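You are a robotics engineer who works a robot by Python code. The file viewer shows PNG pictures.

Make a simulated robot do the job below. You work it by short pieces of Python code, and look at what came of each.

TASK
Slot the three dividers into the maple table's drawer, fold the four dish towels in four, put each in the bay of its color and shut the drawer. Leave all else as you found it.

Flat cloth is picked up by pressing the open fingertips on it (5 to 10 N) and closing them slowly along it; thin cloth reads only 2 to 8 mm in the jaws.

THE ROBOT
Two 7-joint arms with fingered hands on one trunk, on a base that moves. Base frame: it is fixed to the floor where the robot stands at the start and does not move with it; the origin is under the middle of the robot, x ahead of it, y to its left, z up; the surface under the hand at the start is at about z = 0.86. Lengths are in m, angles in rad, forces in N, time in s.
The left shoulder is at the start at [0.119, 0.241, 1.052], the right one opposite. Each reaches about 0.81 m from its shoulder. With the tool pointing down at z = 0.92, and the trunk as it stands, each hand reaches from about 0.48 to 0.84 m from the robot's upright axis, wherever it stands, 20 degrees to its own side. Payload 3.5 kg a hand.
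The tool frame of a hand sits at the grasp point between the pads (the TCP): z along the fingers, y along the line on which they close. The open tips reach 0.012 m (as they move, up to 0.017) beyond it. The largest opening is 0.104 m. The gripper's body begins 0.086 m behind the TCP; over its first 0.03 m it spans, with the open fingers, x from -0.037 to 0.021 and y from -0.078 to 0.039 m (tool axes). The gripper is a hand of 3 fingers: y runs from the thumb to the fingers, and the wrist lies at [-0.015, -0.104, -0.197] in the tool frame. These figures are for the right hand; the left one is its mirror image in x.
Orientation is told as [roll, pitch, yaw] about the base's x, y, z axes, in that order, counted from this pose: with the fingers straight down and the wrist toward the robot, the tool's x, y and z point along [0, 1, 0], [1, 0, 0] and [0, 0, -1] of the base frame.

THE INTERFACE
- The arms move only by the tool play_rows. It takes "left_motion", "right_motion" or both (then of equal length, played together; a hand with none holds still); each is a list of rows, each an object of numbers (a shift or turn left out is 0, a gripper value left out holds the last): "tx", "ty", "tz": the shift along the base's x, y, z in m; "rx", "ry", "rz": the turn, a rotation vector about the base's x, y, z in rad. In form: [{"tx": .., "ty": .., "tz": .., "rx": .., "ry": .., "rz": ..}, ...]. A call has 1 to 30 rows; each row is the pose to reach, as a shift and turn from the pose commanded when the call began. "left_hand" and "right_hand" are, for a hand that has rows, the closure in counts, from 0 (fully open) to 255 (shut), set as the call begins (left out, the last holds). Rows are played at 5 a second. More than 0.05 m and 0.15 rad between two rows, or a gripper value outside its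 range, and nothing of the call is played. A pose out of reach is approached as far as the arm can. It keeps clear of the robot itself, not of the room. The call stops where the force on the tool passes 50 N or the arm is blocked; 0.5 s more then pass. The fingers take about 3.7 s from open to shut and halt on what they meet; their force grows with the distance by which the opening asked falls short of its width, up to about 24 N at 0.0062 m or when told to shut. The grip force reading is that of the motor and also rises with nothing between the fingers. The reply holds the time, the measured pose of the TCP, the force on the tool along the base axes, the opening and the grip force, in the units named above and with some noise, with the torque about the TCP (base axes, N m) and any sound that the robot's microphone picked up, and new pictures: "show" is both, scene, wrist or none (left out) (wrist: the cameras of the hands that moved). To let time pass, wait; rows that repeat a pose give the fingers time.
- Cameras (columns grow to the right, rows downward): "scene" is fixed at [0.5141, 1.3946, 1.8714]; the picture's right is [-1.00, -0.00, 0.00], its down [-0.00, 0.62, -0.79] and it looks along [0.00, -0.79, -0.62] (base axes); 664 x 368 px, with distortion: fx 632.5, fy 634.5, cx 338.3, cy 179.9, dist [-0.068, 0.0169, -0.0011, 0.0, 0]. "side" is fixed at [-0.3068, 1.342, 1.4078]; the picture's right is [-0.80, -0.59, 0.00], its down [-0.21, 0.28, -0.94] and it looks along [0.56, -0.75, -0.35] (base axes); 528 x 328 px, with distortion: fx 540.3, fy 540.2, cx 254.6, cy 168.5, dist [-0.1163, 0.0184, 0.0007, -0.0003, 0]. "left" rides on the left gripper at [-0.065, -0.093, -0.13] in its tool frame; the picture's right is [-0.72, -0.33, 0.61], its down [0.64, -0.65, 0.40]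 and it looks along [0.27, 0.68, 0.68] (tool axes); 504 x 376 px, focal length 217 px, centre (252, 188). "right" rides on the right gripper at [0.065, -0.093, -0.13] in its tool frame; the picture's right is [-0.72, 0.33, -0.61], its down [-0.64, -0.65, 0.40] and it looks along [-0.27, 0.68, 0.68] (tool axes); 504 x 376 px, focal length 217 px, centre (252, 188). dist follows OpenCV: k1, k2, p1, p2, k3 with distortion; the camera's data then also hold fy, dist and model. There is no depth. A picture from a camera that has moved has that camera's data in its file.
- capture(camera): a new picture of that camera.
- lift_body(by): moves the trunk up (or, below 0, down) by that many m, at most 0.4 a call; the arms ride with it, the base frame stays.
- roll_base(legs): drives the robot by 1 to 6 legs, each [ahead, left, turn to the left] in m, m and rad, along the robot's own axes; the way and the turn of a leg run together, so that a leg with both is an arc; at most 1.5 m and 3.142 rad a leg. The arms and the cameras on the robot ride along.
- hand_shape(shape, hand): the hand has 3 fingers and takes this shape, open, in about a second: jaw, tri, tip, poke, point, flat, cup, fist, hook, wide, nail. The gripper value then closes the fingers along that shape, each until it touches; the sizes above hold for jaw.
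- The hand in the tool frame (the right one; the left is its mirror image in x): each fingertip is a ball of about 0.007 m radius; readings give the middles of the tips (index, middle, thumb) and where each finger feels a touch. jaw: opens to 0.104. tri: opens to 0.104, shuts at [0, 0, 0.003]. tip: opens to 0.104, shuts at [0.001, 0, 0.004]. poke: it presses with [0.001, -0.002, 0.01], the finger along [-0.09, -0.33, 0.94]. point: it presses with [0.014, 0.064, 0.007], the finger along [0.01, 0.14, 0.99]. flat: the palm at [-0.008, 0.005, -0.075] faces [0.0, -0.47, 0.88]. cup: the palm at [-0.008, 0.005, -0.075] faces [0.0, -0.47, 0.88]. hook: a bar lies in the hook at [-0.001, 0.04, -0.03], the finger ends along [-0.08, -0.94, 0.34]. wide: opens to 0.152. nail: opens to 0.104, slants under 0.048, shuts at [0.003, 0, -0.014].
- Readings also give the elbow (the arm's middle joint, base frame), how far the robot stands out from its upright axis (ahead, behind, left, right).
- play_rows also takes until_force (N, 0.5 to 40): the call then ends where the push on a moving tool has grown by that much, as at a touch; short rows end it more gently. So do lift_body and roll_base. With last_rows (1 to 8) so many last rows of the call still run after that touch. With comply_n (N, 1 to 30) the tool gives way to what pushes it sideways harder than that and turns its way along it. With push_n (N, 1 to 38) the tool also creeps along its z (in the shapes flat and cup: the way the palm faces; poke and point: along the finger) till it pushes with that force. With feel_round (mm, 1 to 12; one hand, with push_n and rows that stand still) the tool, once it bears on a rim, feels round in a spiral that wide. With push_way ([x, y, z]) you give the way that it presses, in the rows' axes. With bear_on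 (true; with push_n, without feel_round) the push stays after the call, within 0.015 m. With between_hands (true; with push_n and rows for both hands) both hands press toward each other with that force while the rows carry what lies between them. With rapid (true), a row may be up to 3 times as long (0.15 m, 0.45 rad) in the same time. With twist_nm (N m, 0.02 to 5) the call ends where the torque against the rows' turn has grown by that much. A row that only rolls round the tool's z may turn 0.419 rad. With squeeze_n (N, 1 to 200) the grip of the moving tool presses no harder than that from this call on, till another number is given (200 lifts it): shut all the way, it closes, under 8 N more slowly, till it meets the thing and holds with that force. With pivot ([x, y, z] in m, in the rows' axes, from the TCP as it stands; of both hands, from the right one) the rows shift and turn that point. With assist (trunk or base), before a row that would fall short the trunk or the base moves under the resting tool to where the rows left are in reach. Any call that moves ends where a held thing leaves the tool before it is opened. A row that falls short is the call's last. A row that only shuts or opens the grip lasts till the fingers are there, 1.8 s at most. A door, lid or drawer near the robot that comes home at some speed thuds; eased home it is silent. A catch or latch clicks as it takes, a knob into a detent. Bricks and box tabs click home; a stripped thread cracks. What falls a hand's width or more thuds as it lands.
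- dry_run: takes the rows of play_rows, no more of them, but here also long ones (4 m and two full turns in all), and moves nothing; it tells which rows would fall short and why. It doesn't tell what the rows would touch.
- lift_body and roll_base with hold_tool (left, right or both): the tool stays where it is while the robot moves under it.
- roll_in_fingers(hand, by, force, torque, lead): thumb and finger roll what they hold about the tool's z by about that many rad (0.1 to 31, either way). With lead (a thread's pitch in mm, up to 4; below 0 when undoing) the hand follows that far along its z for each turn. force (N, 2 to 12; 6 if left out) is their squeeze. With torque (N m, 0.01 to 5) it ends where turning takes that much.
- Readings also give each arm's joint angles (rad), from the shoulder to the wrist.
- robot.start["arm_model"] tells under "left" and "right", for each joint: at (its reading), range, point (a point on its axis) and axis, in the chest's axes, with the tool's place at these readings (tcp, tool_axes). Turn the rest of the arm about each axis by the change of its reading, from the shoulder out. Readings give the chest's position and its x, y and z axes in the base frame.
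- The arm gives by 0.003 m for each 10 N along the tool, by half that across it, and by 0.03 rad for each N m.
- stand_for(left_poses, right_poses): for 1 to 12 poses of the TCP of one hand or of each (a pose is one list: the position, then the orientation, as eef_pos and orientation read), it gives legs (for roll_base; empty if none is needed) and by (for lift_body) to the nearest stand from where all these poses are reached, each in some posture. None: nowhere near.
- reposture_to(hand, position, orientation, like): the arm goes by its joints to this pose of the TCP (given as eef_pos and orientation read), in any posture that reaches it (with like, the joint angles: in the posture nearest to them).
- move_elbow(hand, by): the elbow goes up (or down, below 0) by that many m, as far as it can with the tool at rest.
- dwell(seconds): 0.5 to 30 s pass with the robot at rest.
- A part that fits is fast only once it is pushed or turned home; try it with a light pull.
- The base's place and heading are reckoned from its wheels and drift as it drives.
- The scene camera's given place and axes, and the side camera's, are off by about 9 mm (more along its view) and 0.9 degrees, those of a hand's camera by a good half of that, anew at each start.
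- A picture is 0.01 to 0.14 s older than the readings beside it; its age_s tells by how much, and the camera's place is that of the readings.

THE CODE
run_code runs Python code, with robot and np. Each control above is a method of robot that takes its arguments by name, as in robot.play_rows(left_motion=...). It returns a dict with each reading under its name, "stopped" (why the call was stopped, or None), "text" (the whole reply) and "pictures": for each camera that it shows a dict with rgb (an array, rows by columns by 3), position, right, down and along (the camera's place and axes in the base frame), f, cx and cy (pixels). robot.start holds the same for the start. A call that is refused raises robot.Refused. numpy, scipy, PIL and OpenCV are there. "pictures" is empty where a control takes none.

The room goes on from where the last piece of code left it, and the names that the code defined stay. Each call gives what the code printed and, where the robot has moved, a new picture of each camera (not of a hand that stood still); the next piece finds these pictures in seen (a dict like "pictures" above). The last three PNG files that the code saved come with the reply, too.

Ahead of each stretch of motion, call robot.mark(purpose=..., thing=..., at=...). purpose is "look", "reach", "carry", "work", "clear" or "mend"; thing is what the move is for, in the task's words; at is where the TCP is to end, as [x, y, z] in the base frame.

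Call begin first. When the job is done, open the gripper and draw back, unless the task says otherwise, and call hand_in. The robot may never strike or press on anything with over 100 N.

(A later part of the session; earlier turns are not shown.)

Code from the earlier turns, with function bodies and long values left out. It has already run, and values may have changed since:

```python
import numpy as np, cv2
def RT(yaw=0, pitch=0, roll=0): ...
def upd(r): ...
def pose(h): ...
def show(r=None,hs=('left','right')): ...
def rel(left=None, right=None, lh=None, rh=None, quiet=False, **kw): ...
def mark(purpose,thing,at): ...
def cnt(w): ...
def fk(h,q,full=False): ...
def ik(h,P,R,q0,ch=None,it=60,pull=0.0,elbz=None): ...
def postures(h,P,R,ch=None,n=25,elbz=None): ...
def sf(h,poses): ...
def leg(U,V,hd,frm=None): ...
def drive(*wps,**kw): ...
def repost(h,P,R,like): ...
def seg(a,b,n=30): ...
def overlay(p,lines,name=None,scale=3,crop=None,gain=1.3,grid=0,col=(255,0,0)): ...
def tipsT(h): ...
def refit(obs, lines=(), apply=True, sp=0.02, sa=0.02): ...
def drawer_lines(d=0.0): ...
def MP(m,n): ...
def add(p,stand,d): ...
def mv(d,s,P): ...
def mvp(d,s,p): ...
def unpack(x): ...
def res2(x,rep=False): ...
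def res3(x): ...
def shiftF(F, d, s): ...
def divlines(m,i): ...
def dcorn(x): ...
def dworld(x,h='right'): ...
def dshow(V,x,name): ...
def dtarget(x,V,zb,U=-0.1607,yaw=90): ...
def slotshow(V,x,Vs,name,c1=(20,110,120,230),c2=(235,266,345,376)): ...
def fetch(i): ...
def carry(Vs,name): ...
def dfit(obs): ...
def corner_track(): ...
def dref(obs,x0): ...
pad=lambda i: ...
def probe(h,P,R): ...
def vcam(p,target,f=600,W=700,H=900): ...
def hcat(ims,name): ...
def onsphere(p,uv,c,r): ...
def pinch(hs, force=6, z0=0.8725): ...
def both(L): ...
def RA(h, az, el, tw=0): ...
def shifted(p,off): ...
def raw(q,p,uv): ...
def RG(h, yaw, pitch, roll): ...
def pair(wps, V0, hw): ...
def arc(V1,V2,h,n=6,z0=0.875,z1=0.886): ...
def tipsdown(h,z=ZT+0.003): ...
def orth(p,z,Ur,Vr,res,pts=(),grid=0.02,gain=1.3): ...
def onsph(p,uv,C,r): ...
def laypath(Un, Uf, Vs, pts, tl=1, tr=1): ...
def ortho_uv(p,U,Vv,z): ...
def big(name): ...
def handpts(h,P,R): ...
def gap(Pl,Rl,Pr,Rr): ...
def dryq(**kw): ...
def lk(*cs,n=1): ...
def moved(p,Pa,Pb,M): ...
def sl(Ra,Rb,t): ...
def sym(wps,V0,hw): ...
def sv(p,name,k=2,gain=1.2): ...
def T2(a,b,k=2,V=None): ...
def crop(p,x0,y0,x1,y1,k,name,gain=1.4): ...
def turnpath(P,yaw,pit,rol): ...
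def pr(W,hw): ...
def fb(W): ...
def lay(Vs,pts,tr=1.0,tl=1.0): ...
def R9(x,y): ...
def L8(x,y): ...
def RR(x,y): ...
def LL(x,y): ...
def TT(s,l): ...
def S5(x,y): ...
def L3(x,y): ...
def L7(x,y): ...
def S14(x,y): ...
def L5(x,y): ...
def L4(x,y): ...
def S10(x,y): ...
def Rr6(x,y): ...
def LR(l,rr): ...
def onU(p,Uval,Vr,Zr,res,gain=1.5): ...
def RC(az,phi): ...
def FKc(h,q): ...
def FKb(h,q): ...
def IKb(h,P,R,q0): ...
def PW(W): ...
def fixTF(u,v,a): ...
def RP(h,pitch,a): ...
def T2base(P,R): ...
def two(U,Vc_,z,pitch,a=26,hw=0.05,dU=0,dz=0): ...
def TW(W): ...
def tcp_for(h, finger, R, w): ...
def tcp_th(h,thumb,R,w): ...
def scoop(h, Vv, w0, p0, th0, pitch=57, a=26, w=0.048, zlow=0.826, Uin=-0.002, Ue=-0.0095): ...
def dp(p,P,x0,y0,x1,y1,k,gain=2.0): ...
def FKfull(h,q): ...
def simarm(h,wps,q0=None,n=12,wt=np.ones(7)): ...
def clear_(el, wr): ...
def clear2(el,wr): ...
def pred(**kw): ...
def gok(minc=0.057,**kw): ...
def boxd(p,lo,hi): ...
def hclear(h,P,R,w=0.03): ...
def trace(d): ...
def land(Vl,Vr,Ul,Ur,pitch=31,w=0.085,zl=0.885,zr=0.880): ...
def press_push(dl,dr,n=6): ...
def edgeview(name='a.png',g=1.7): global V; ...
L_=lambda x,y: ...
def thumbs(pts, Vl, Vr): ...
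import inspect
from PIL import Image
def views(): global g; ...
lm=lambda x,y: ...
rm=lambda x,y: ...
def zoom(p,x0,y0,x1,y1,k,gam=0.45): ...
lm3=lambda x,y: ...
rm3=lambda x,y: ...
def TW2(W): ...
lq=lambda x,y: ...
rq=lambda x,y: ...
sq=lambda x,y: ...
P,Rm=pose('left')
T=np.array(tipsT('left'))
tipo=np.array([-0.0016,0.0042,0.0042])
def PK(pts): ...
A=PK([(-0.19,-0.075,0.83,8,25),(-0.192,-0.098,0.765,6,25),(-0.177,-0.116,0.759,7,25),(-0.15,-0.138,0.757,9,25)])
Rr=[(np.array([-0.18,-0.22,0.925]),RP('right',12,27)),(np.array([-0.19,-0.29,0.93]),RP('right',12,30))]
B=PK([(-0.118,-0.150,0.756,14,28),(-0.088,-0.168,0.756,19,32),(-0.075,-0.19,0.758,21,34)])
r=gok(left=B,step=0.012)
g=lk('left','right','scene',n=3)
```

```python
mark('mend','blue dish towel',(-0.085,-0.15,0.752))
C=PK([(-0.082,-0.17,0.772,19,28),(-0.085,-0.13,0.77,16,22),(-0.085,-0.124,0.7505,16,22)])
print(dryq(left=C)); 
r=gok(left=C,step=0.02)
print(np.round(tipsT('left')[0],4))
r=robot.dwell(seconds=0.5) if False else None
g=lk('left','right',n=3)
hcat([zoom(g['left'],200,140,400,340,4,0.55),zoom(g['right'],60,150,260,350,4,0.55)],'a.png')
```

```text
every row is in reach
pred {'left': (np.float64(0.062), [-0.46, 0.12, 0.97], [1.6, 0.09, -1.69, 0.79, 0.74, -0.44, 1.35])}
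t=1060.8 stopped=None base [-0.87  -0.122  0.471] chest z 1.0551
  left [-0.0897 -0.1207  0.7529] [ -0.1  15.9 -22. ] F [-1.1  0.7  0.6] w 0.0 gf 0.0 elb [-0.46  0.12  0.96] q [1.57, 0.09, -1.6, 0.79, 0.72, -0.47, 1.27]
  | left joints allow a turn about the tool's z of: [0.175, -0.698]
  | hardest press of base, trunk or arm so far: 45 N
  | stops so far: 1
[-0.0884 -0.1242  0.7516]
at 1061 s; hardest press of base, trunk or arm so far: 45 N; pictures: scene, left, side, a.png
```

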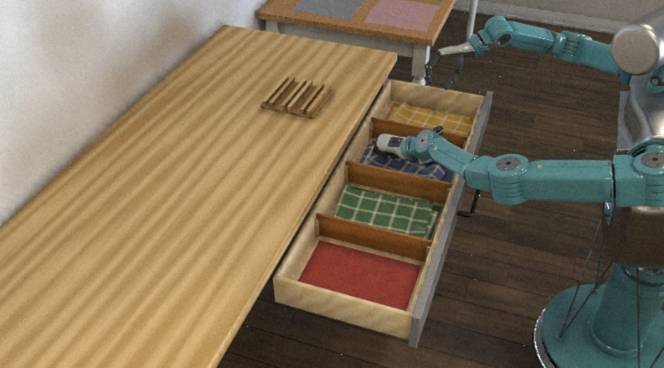

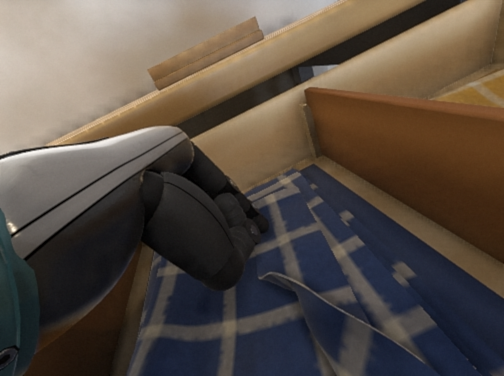

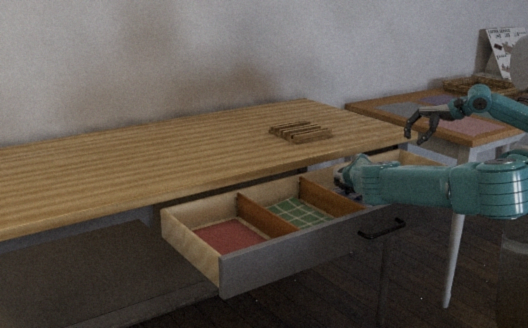

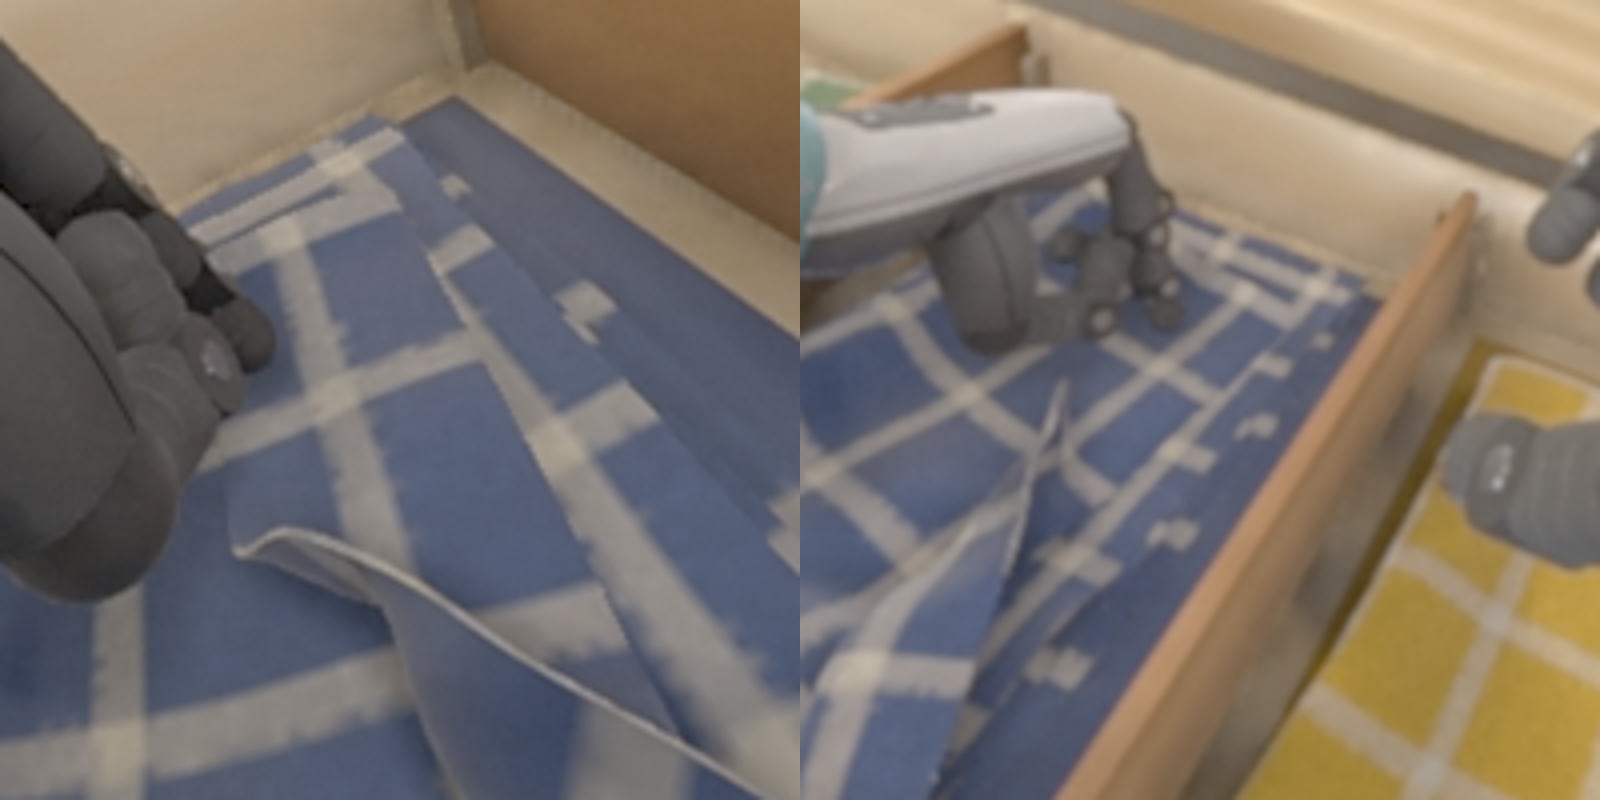

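```python
r=rel(left=[(0,0,-0.001),(0,0,-0.002),(0,0,-0.002),(0,-0.005,-0.002),(0,-0.010,-0.002),(0,-0.015,-0.002),(0,-0.020,-0.002),(0,-0.025,-0.002)],push_n=1,push_way=[0,0,-1])
print(np.round(tipsT('left')[0],4))
g=lk('left','right',n=3)
hcat([zoom(g['left'],200,140,400,340,4,0.55),zoom(g['right'],60,150,260,350,4,0.55)],'a.png')
```

```text
t=1062.9 stopped=None base [-0.87  -0.122  0.471] chest z 1.0551
  left [-0.0898 -0.1456  0.7516] [ -0.1  15.9 -22. ] F [-1.4  1.5  0.8] w 0.0 gf 0.0 elb [-0.46  0.1   0.96] q [1.56, 0.0, -1.58, 0.69, 0.72, -0.46, 1.25]
  | left joints allow a turn about the tool's z of: [0.175, -0.524]
  | hardest press of base, trunk or arm so far: 45 N
  | stops so far: 1
[-0.0889 -0.1484  0.7498]
at 1063 s; hardest press of base, trunk or arm so far: 45 N; pictures: scene, left, side, a.png
```

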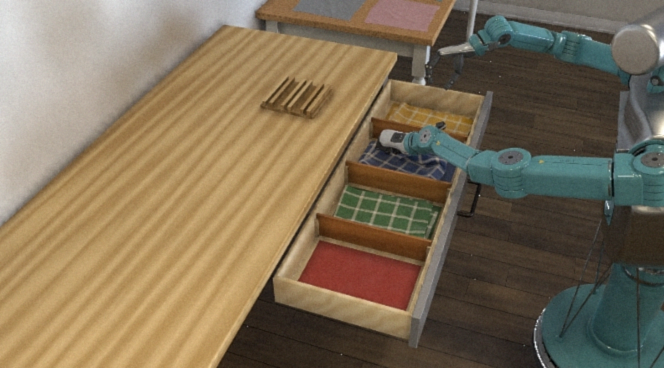

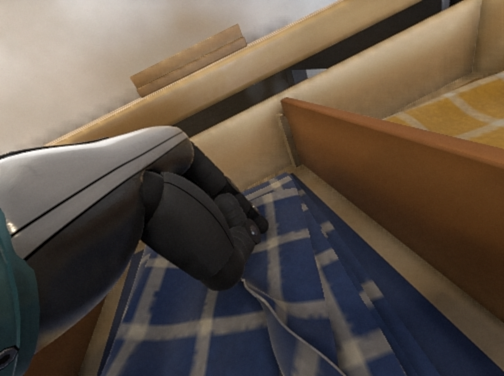

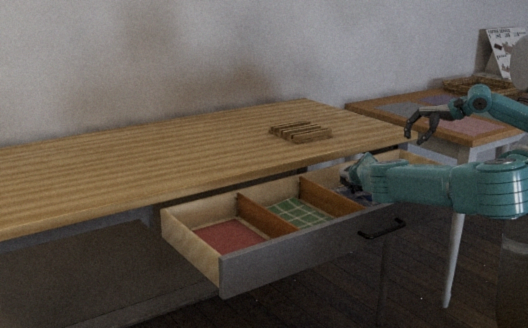

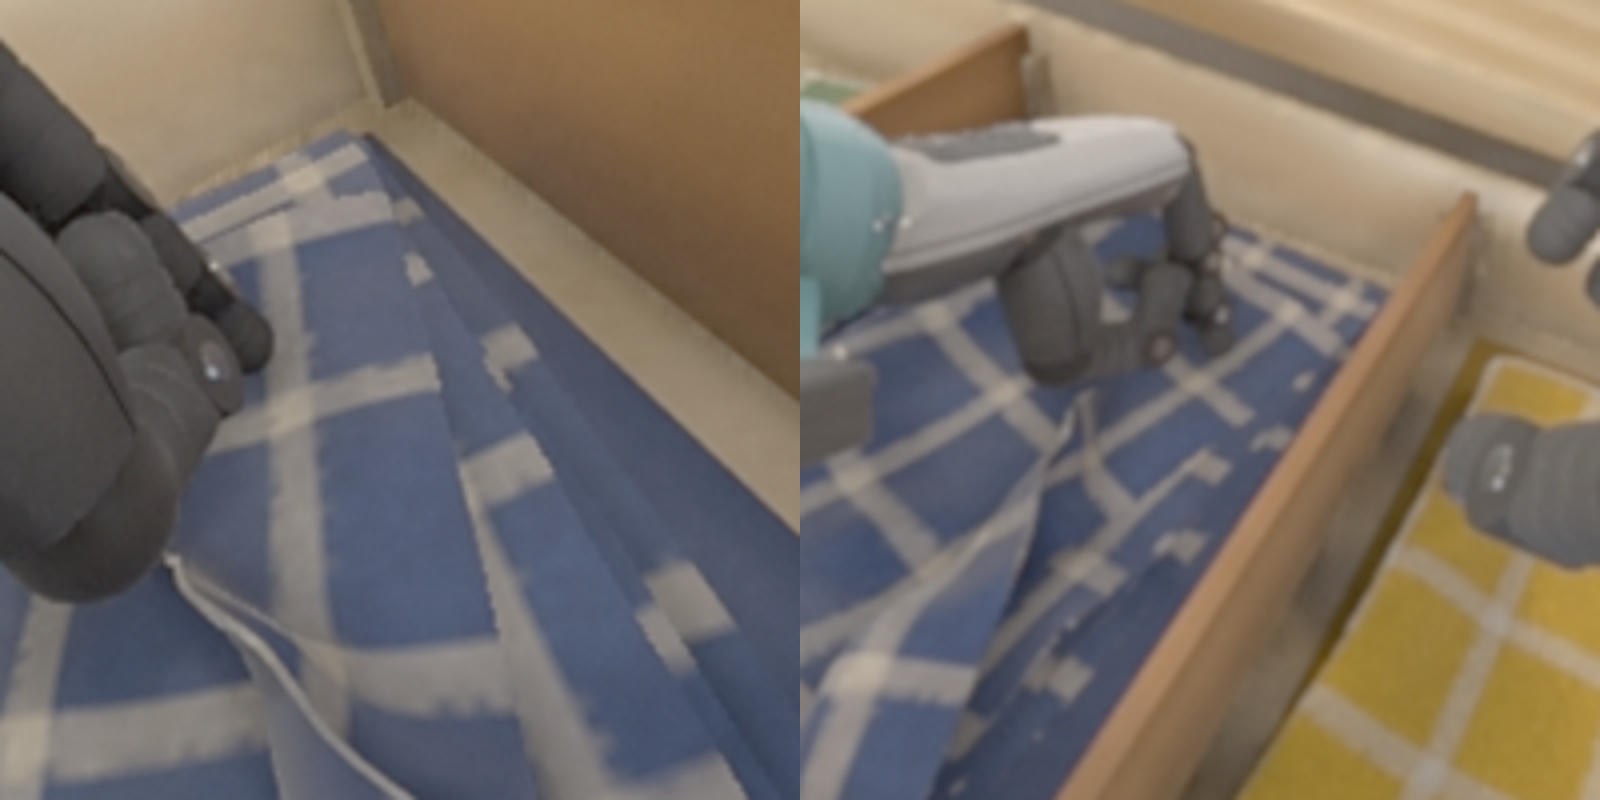

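```python
n=9
r=rel(left=[(0.008*(i+1)/n,0.045*(i+1)/n,0.0005) for i in range(n)])
print(np.round(tipsT('left')[0],4))
g=lk('left','right','scene',n=3)
hcat([zoom(g['left'],200,140,400,340,4,0.55),zoom(g['right'],30,150,230,350,4,0.55)],'a.png')
hcat([orth(g['left'],0.745,(-0.30,0.0),(-0.25,0.03),0.0004,gain=2.2),orth(g['right'],0.745,(-0.30,0.0),(-0.25,0.03),0.0004,gain=2.0)],'b.png')
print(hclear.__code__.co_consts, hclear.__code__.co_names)
```

```text
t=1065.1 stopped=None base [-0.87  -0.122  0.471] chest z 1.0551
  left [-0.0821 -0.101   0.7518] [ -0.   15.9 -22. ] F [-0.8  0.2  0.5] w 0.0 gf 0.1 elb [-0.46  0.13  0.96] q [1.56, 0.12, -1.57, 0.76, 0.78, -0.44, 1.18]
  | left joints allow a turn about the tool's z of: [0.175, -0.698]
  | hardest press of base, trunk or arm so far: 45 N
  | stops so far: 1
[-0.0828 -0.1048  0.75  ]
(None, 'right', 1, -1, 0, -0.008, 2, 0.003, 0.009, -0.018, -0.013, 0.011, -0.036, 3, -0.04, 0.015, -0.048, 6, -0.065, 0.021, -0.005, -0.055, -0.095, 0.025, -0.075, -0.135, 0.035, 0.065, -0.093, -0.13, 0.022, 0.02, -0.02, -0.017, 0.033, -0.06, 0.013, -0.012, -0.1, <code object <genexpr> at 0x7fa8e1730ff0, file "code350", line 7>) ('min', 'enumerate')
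at 1065 s; hardest press of base, trunk or arm so far: 45 N; pictures: scene, left, side, a.png, b.png
```

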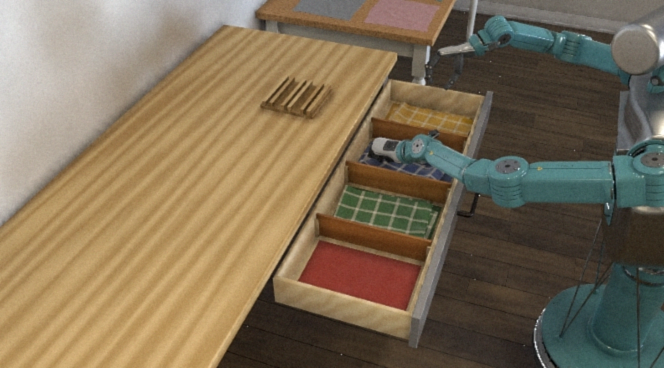

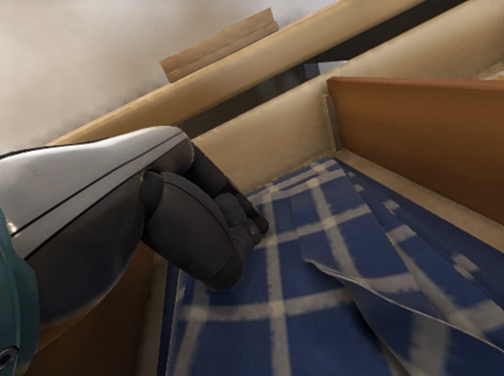

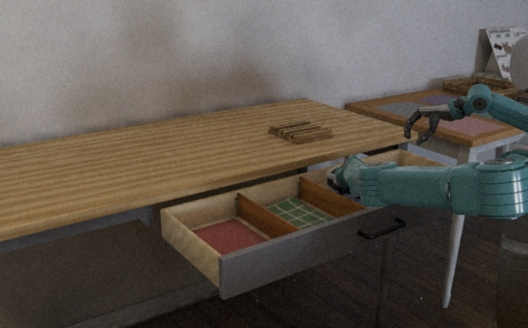

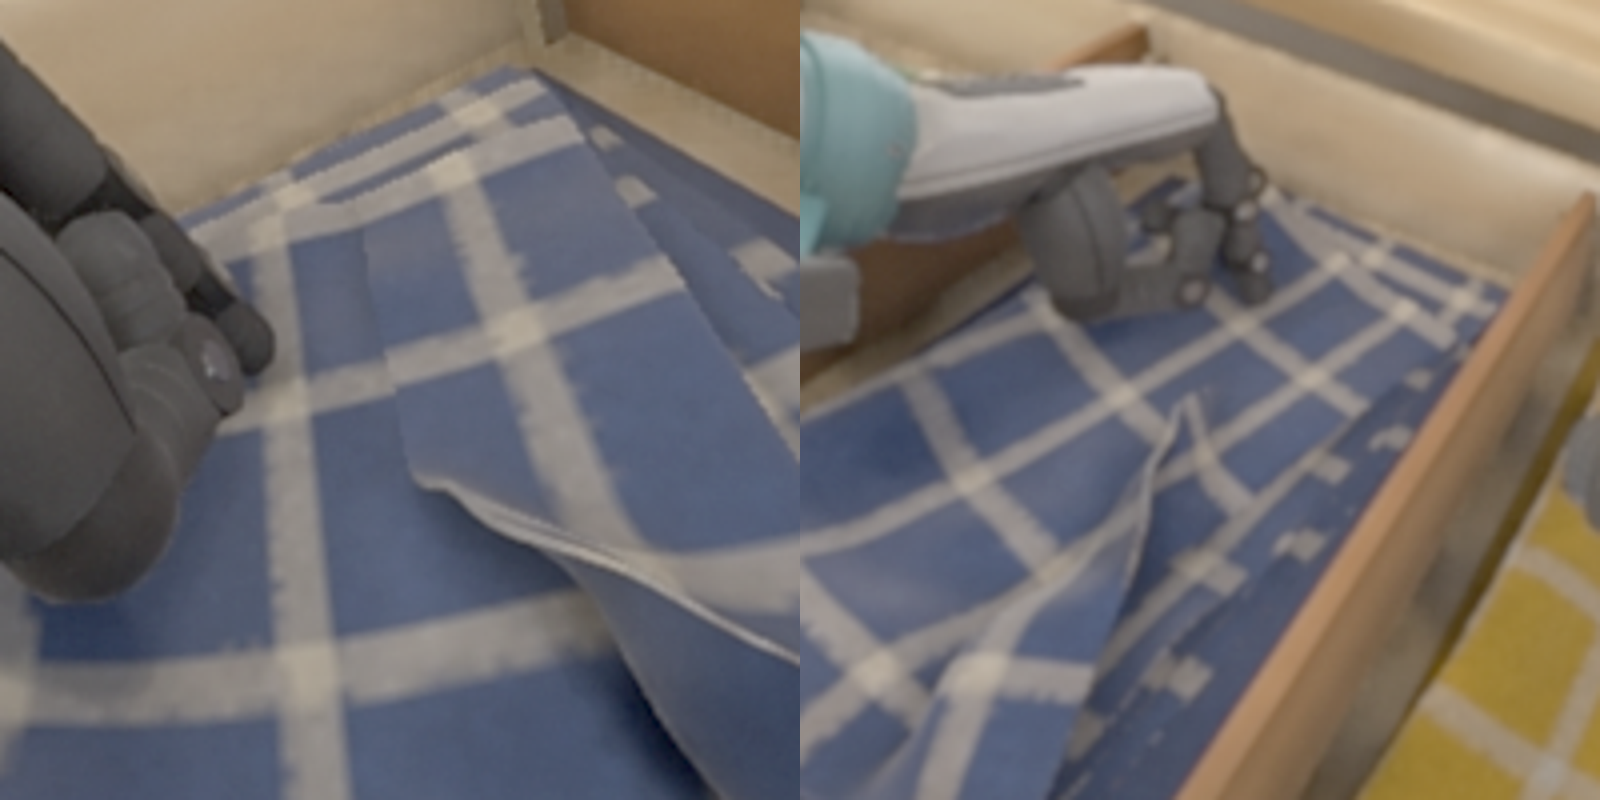

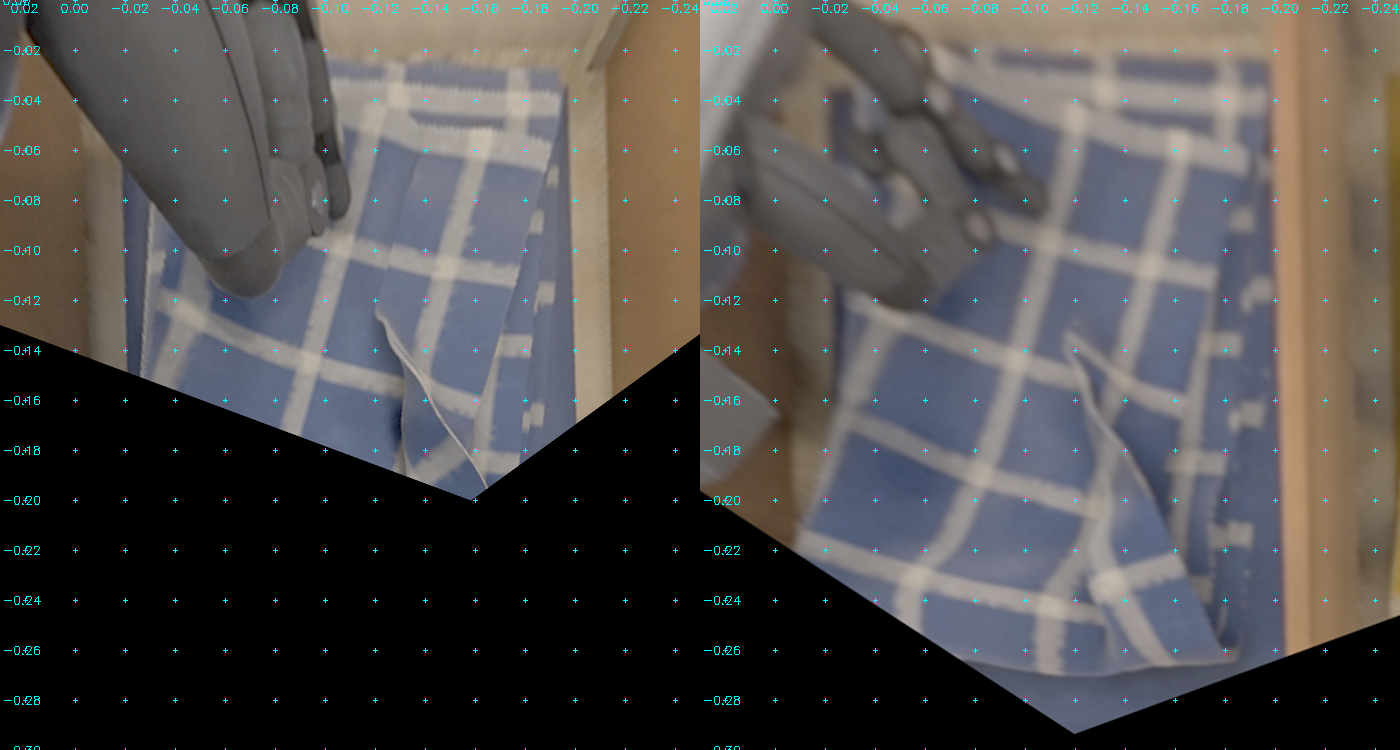

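```python
n=7
r=rel(left=[(0,0,-0.001),(0,0,-0.0015)]+[(0.005*(i+1)/n,0.032*(i+1)/n,-0.0015) for i in range(n)],push_n=1.5,push_way=[0,0,-1])
print(np.round(tipsT('left')[0],4))
g=lk('left','right','scene',n=3)
hcat([zoom(g['left'],220,140,460,376,4,0.55),zoom(g['right'],0,140,240,376,4,0.55)],'a.png')
hcat([orth(g['left'],0.745,(-0.30,0.0),(-0.25,0.03),0.0004,gain=2.2),orth(g['right'],0.745,(-0.30,0.0),(-0.25,0.03),0.0004,gain=2.0)],'b.png')
```

```text
t=1067.7 stopped=None base [-0.87  -0.122  0.471] chest z 1.0551
  left [-0.0771 -0.069   0.7502] [ -0.   15.9 -22. ] F [-0.7  0.4  1. ] w 0.0 gf 0.0 elb [-0.46  0.15  0.96] q [1.56, 0.18, -1.57, 0.78, 0.86, -0.41, 1.09]
  | left joints allow a turn about the tool's z of: [0.0, -0.873]
  | hardest press of base, trunk or arm so far: 45 N
  | stops so far: 1
[-0.0764 -0.0714  0.7488]
at 1068 s; hardest press of base, trunk or arm so far: 45 N; pictures: scene, left, side, a.png, b.png
```

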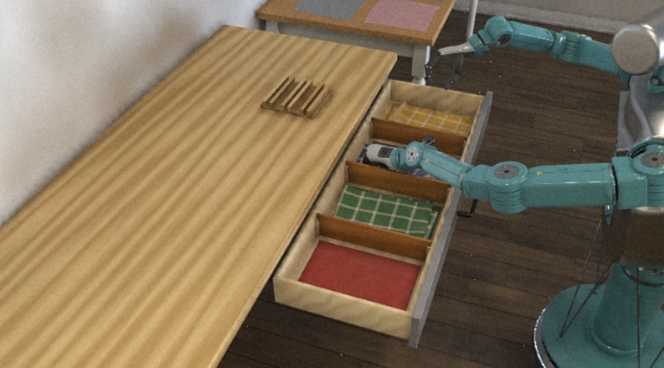

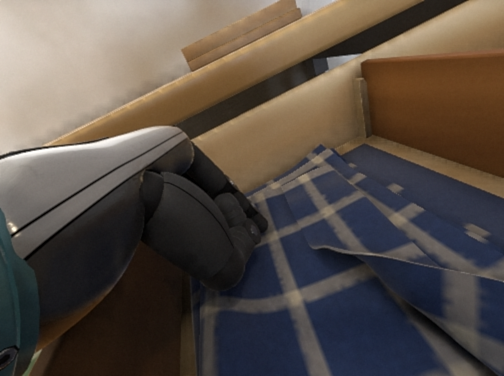

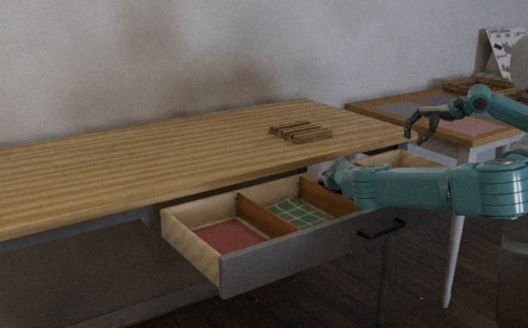

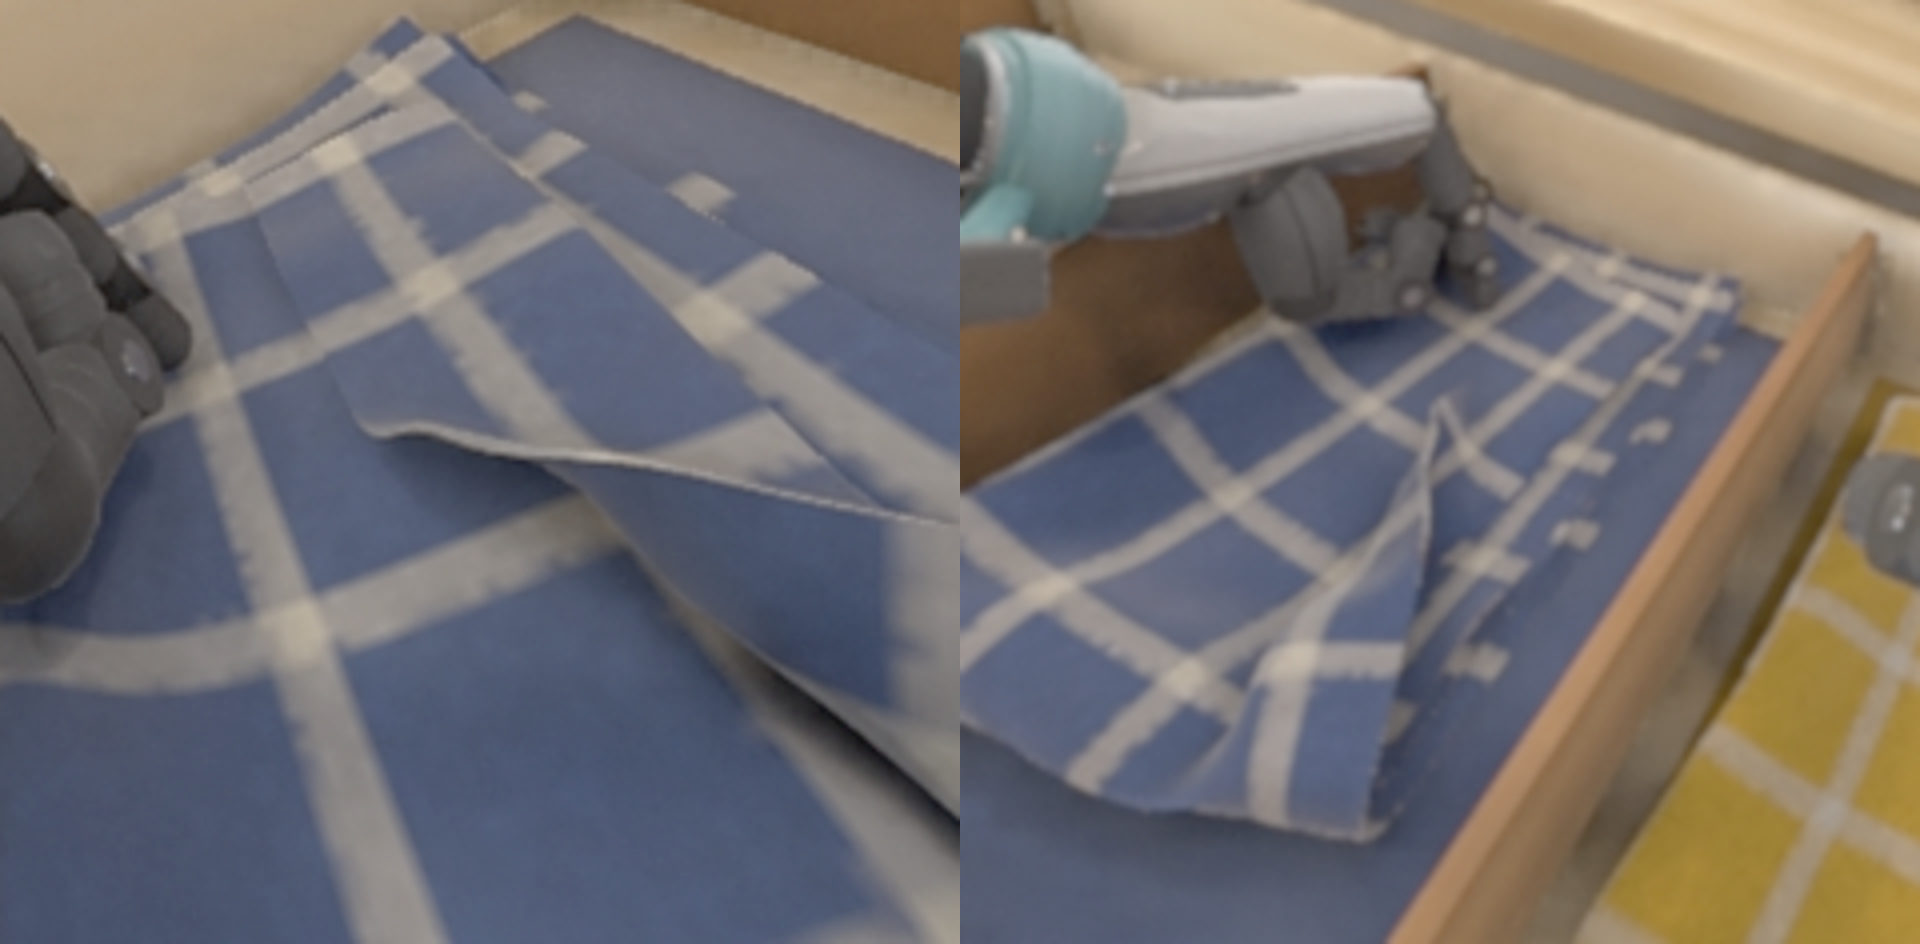

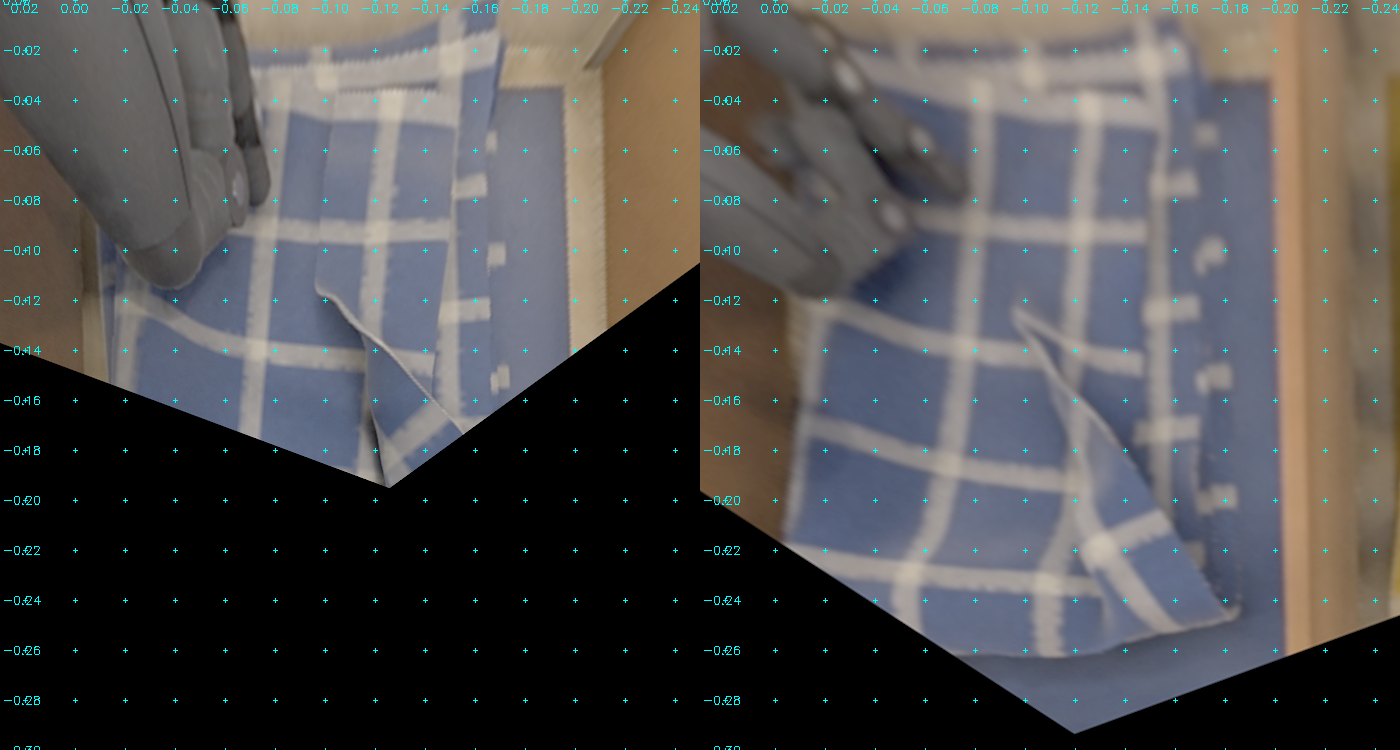

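```python
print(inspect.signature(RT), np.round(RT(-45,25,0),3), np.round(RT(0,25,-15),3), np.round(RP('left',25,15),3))
def TH(pts):
    out=[]
    for u,v,z,yaw,p,ro,w in pts:
        Rm=RT(yaw,p,ro); out.append((tcp_th('left',np.array([u,v,z]),Rm,w),Rm))
    return out
D=TH([(-0.16,-0.092,0.81,-45,25,-12,0.04),(-0.16,-0.092,0.757,-45,25,-12,0.04),(-0.14,-0.108,0.7535,-45,25,-12,0.04),(-0.115,-0.116,0.7535,-45,25,-12,0.04),(-0.09,-0.122,0.7535,-45,25,-12,0.04),(-0.072,-0.128,0.756,-45,25,-12,0.04)])
for e in D: print(np.round(e[0],3),hclear('left',e[0],e[1],0.04))
up=[(pose('left')[0]+np.array([-0.01,-0.005,0.05]),pose('left')[1]),(np.array([-0.13,-0.09,0.86]),RT(-25,20,-16))]
print(dryq(left=up+D)); print(pred(left=up+D))
```

```text
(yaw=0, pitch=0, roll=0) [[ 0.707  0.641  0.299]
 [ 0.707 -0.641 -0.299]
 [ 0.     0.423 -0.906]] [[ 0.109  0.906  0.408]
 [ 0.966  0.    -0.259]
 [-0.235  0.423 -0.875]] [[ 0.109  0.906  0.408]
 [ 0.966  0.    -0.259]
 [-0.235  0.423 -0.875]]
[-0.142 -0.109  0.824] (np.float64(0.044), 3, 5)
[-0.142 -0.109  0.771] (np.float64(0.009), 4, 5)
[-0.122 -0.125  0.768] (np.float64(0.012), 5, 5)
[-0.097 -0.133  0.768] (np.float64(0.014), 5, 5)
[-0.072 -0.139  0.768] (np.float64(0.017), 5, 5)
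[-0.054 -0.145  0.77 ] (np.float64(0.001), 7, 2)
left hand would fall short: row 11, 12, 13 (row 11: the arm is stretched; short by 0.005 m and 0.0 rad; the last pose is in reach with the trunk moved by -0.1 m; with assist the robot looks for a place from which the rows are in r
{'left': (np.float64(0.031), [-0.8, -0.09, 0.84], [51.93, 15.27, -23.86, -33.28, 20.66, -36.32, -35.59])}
at 1068 s; hardest press of base, trunk or arm so far: 45 N; pictures: scene, side
```

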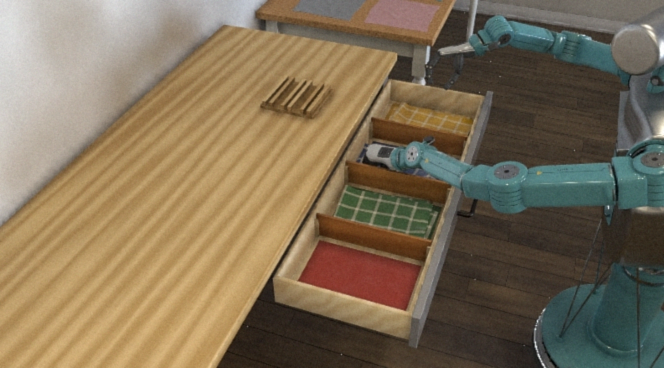

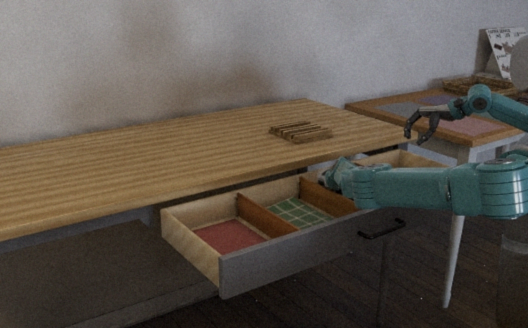

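```python
mark('mend','blue dish towel',(-0.14,-0.10,0.87))
up=[(pose('left')[0]+np.array([-0.012,-0.008,0.05]),pose('left')[1]),(np.array([-0.14,-0.10,0.87]),RT(-25,21,-10))]
r=gok(left=up,quiet=True); print(r['stopped'])
r=robot.hand_shape(shape='jaw',hand='left'); upd(r)
r=robot.roll_base(legs=[[0.09,0,0]],hold_tool='both'); upd(r); show()
Y,PI,RO=-37,25,-6
D=TH([(-0.162,-0.094,0.81,Y,PI,RO,0.04),(-0.16,-0.094,0.757,Y,PI,RO,0.04),(-0.14,-0.108,0.7535,Y,PI,RO,0.04),(-0.115,-0.116,0.7535,Y,PI,RO,0.04),(-0.09,-0.122,0.7535,Y,PI,RO,0.04)])
for e in D: print(np.round(e[0],3),hclear('left',e[0],e[1],0.04))
print(dryq(left=D)); print(pred(left=D))
g=lk('left','right','scene',n=3)
hcat([orth(g['left'],0.745,(-0.30,0.0),(-0.25,0.03),0.0004,gain=2.2),orth(g['right'],0.745,(-0.30,0.0),(-0.25,0.03),0.0004,gain=2.0)],'b.png')
```

```text
None
t=1072.9 stopped=None base [-0.78  -0.12   0.471] chest z 1.0545
  left [-0.1396 -0.0992  0.8693] [-24.9  20.8 -10. ] F [-0.4  1.3  0.8] w 0.1008 gf 0.1 elb [-0.4   0.27  1.02] q [1.74, 0.58, -1.55, 1.79, 0.7, -0.78, 1.14]
  right [-0.1898 -0.2898  0.9298] [-0.  12.  30.2] F [ 0.3  0.2 -1.9] w 0.0349 gf 0.0 elb [-0.5  -0.61  0.99] q [1.37, 1.05, -0.92, 2.12, 1.0, -1.0, 1.18]
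  | hardest press of base, trunk or arm so far: 45 N
  | stops so far: 1
[-0.143 -0.108  0.825] (np.float64(0.053), 3, 5)
[-0.141 -0.108  0.772] (np.float64(0.019), 5, 5)
[-0.121 -0.122  0.768] (np.float64(0.021), 5, 5)
[-0.096 -0.13   0.768] (np.float64(0.025), 5, 5)
[-0.071 -0.136  0.768] (np.float64(0.018), 7, 2)
every row is in reach
{'left': (np.float64(0.091), [-0.37, 0.19, 0.99], [1.67, 0.32, -1.78, 1.22, 0.75, -0.24, 0.92])}
at 1073 s; hardest press of base, trunk or arm so far: 45 N; pictures: scene, left, side, b.png
```

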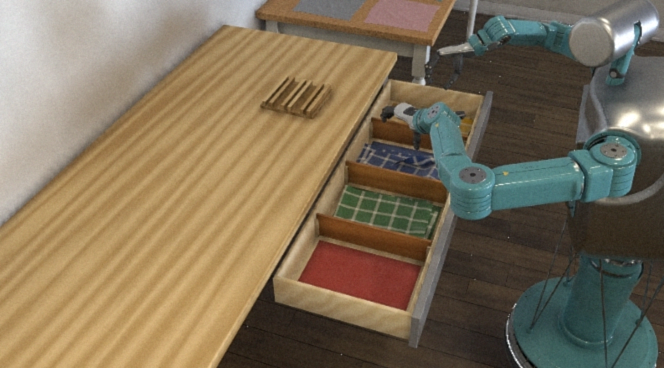

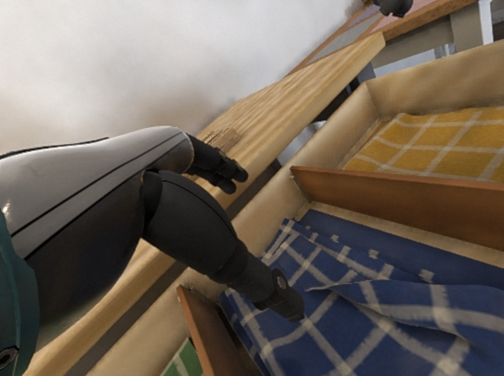

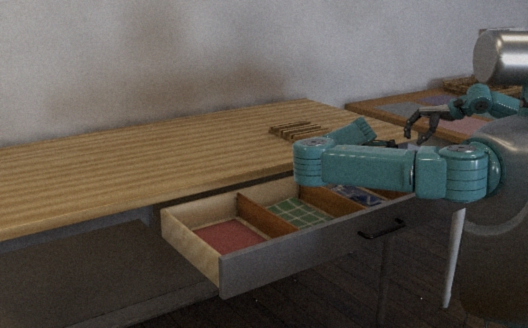

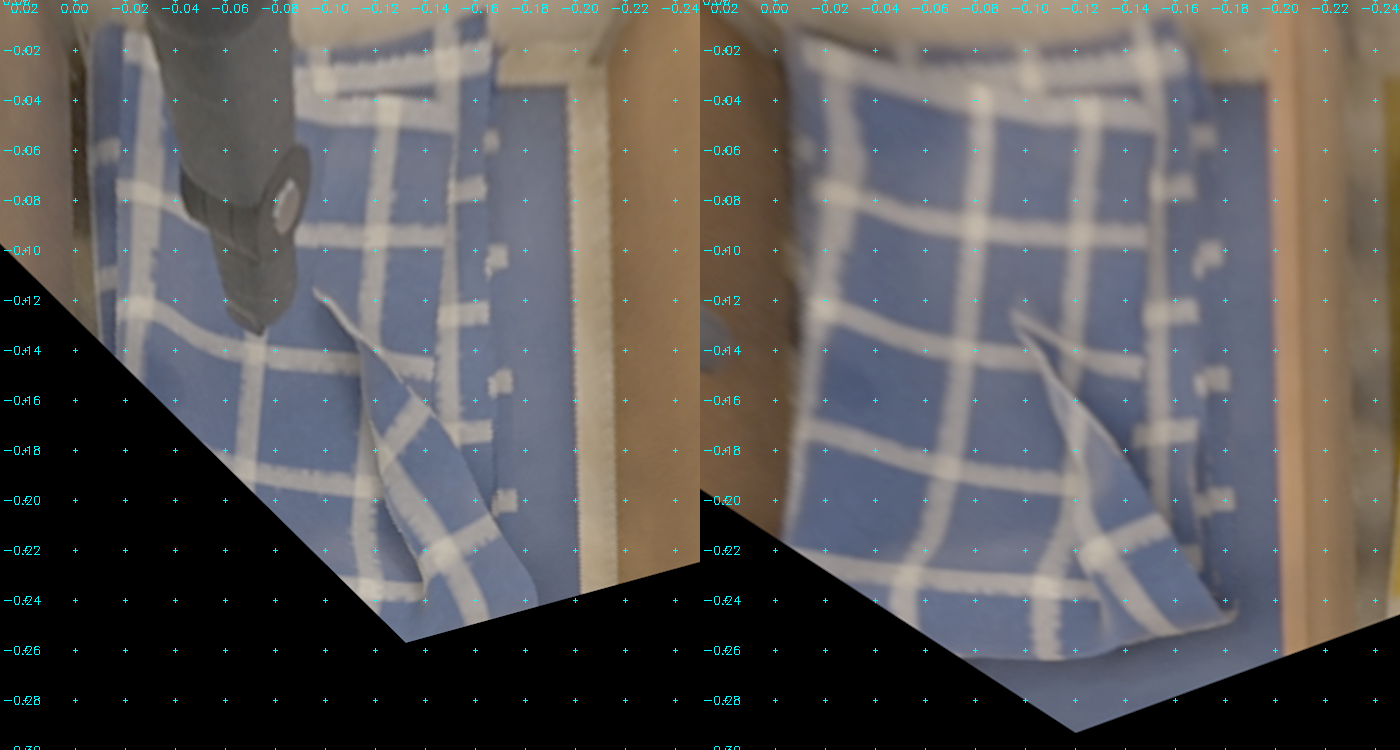

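```python
mark('mend','blue dish towel',(-0.095,-0.128,0.768))
D=TH([(-0.165,-0.088,0.81,Y,PI,RO,0.04),(-0.160,-0.090,0.757,Y,PI,RO,0.04)])
r=gok(left=D,lh=cnt(0.04),n=11,quiet=True); print(r['stopped'], np.round(tipsT('left'),4))
D=TH([(-0.142,-0.102,0.7525,Y,PI,RO,0.04),(-0.118,-0.111,0.752,Y,PI,RO,0.04)])
r=gok(left=D,step=0.01)
print(np.round(tipsT('left'),4))
g=lk('left','right','scene',n=3)
hcat([zoom(g['left'],180,130,400,350,4,0.55),zoom(g['right'],10,150,230,370,4,0.55)],'a.png')
```

```text
None [[-0.124  -0.1252  0.7809]
 [-0.1133 -0.1128  0.78  ]
 [-0.161  -0.0912  0.7582]]
pred {'left': (np.float64(0.091), [-0.39, 0.22, 0.97], [1.58, 0.42, -1.65, 1.4, 0.62, -0.35, 0.94])}
t=1077.8 stopped=None base [-0.78  -0.12   0.471] chest z 1.0548
  left [-0.0982 -0.1243  0.7663] [-37.2  24.9  -6. ] F [-1.3  1.1  0.3] w 0.0399 gf 0.0 elb [-0.39  0.22  0.97] q [1.59, 0.42, -1.68, 1.39, 0.62, -0.34, 0.95]
  | left joints allow a turn about the tool's z of: [1.222, -2.269]
  | hardest press of base, trunk or arm so far: 45 N
  | stops so far: 1
[[-0.0813 -0.1444  0.7743]
 [-0.0706 -0.1322  0.7734]
 [-0.1181 -0.1101  0.7517]]
at 1078 s; hardest press of base, trunk or arm so far: 45 N; pictures: scene, left, side, a.png
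```

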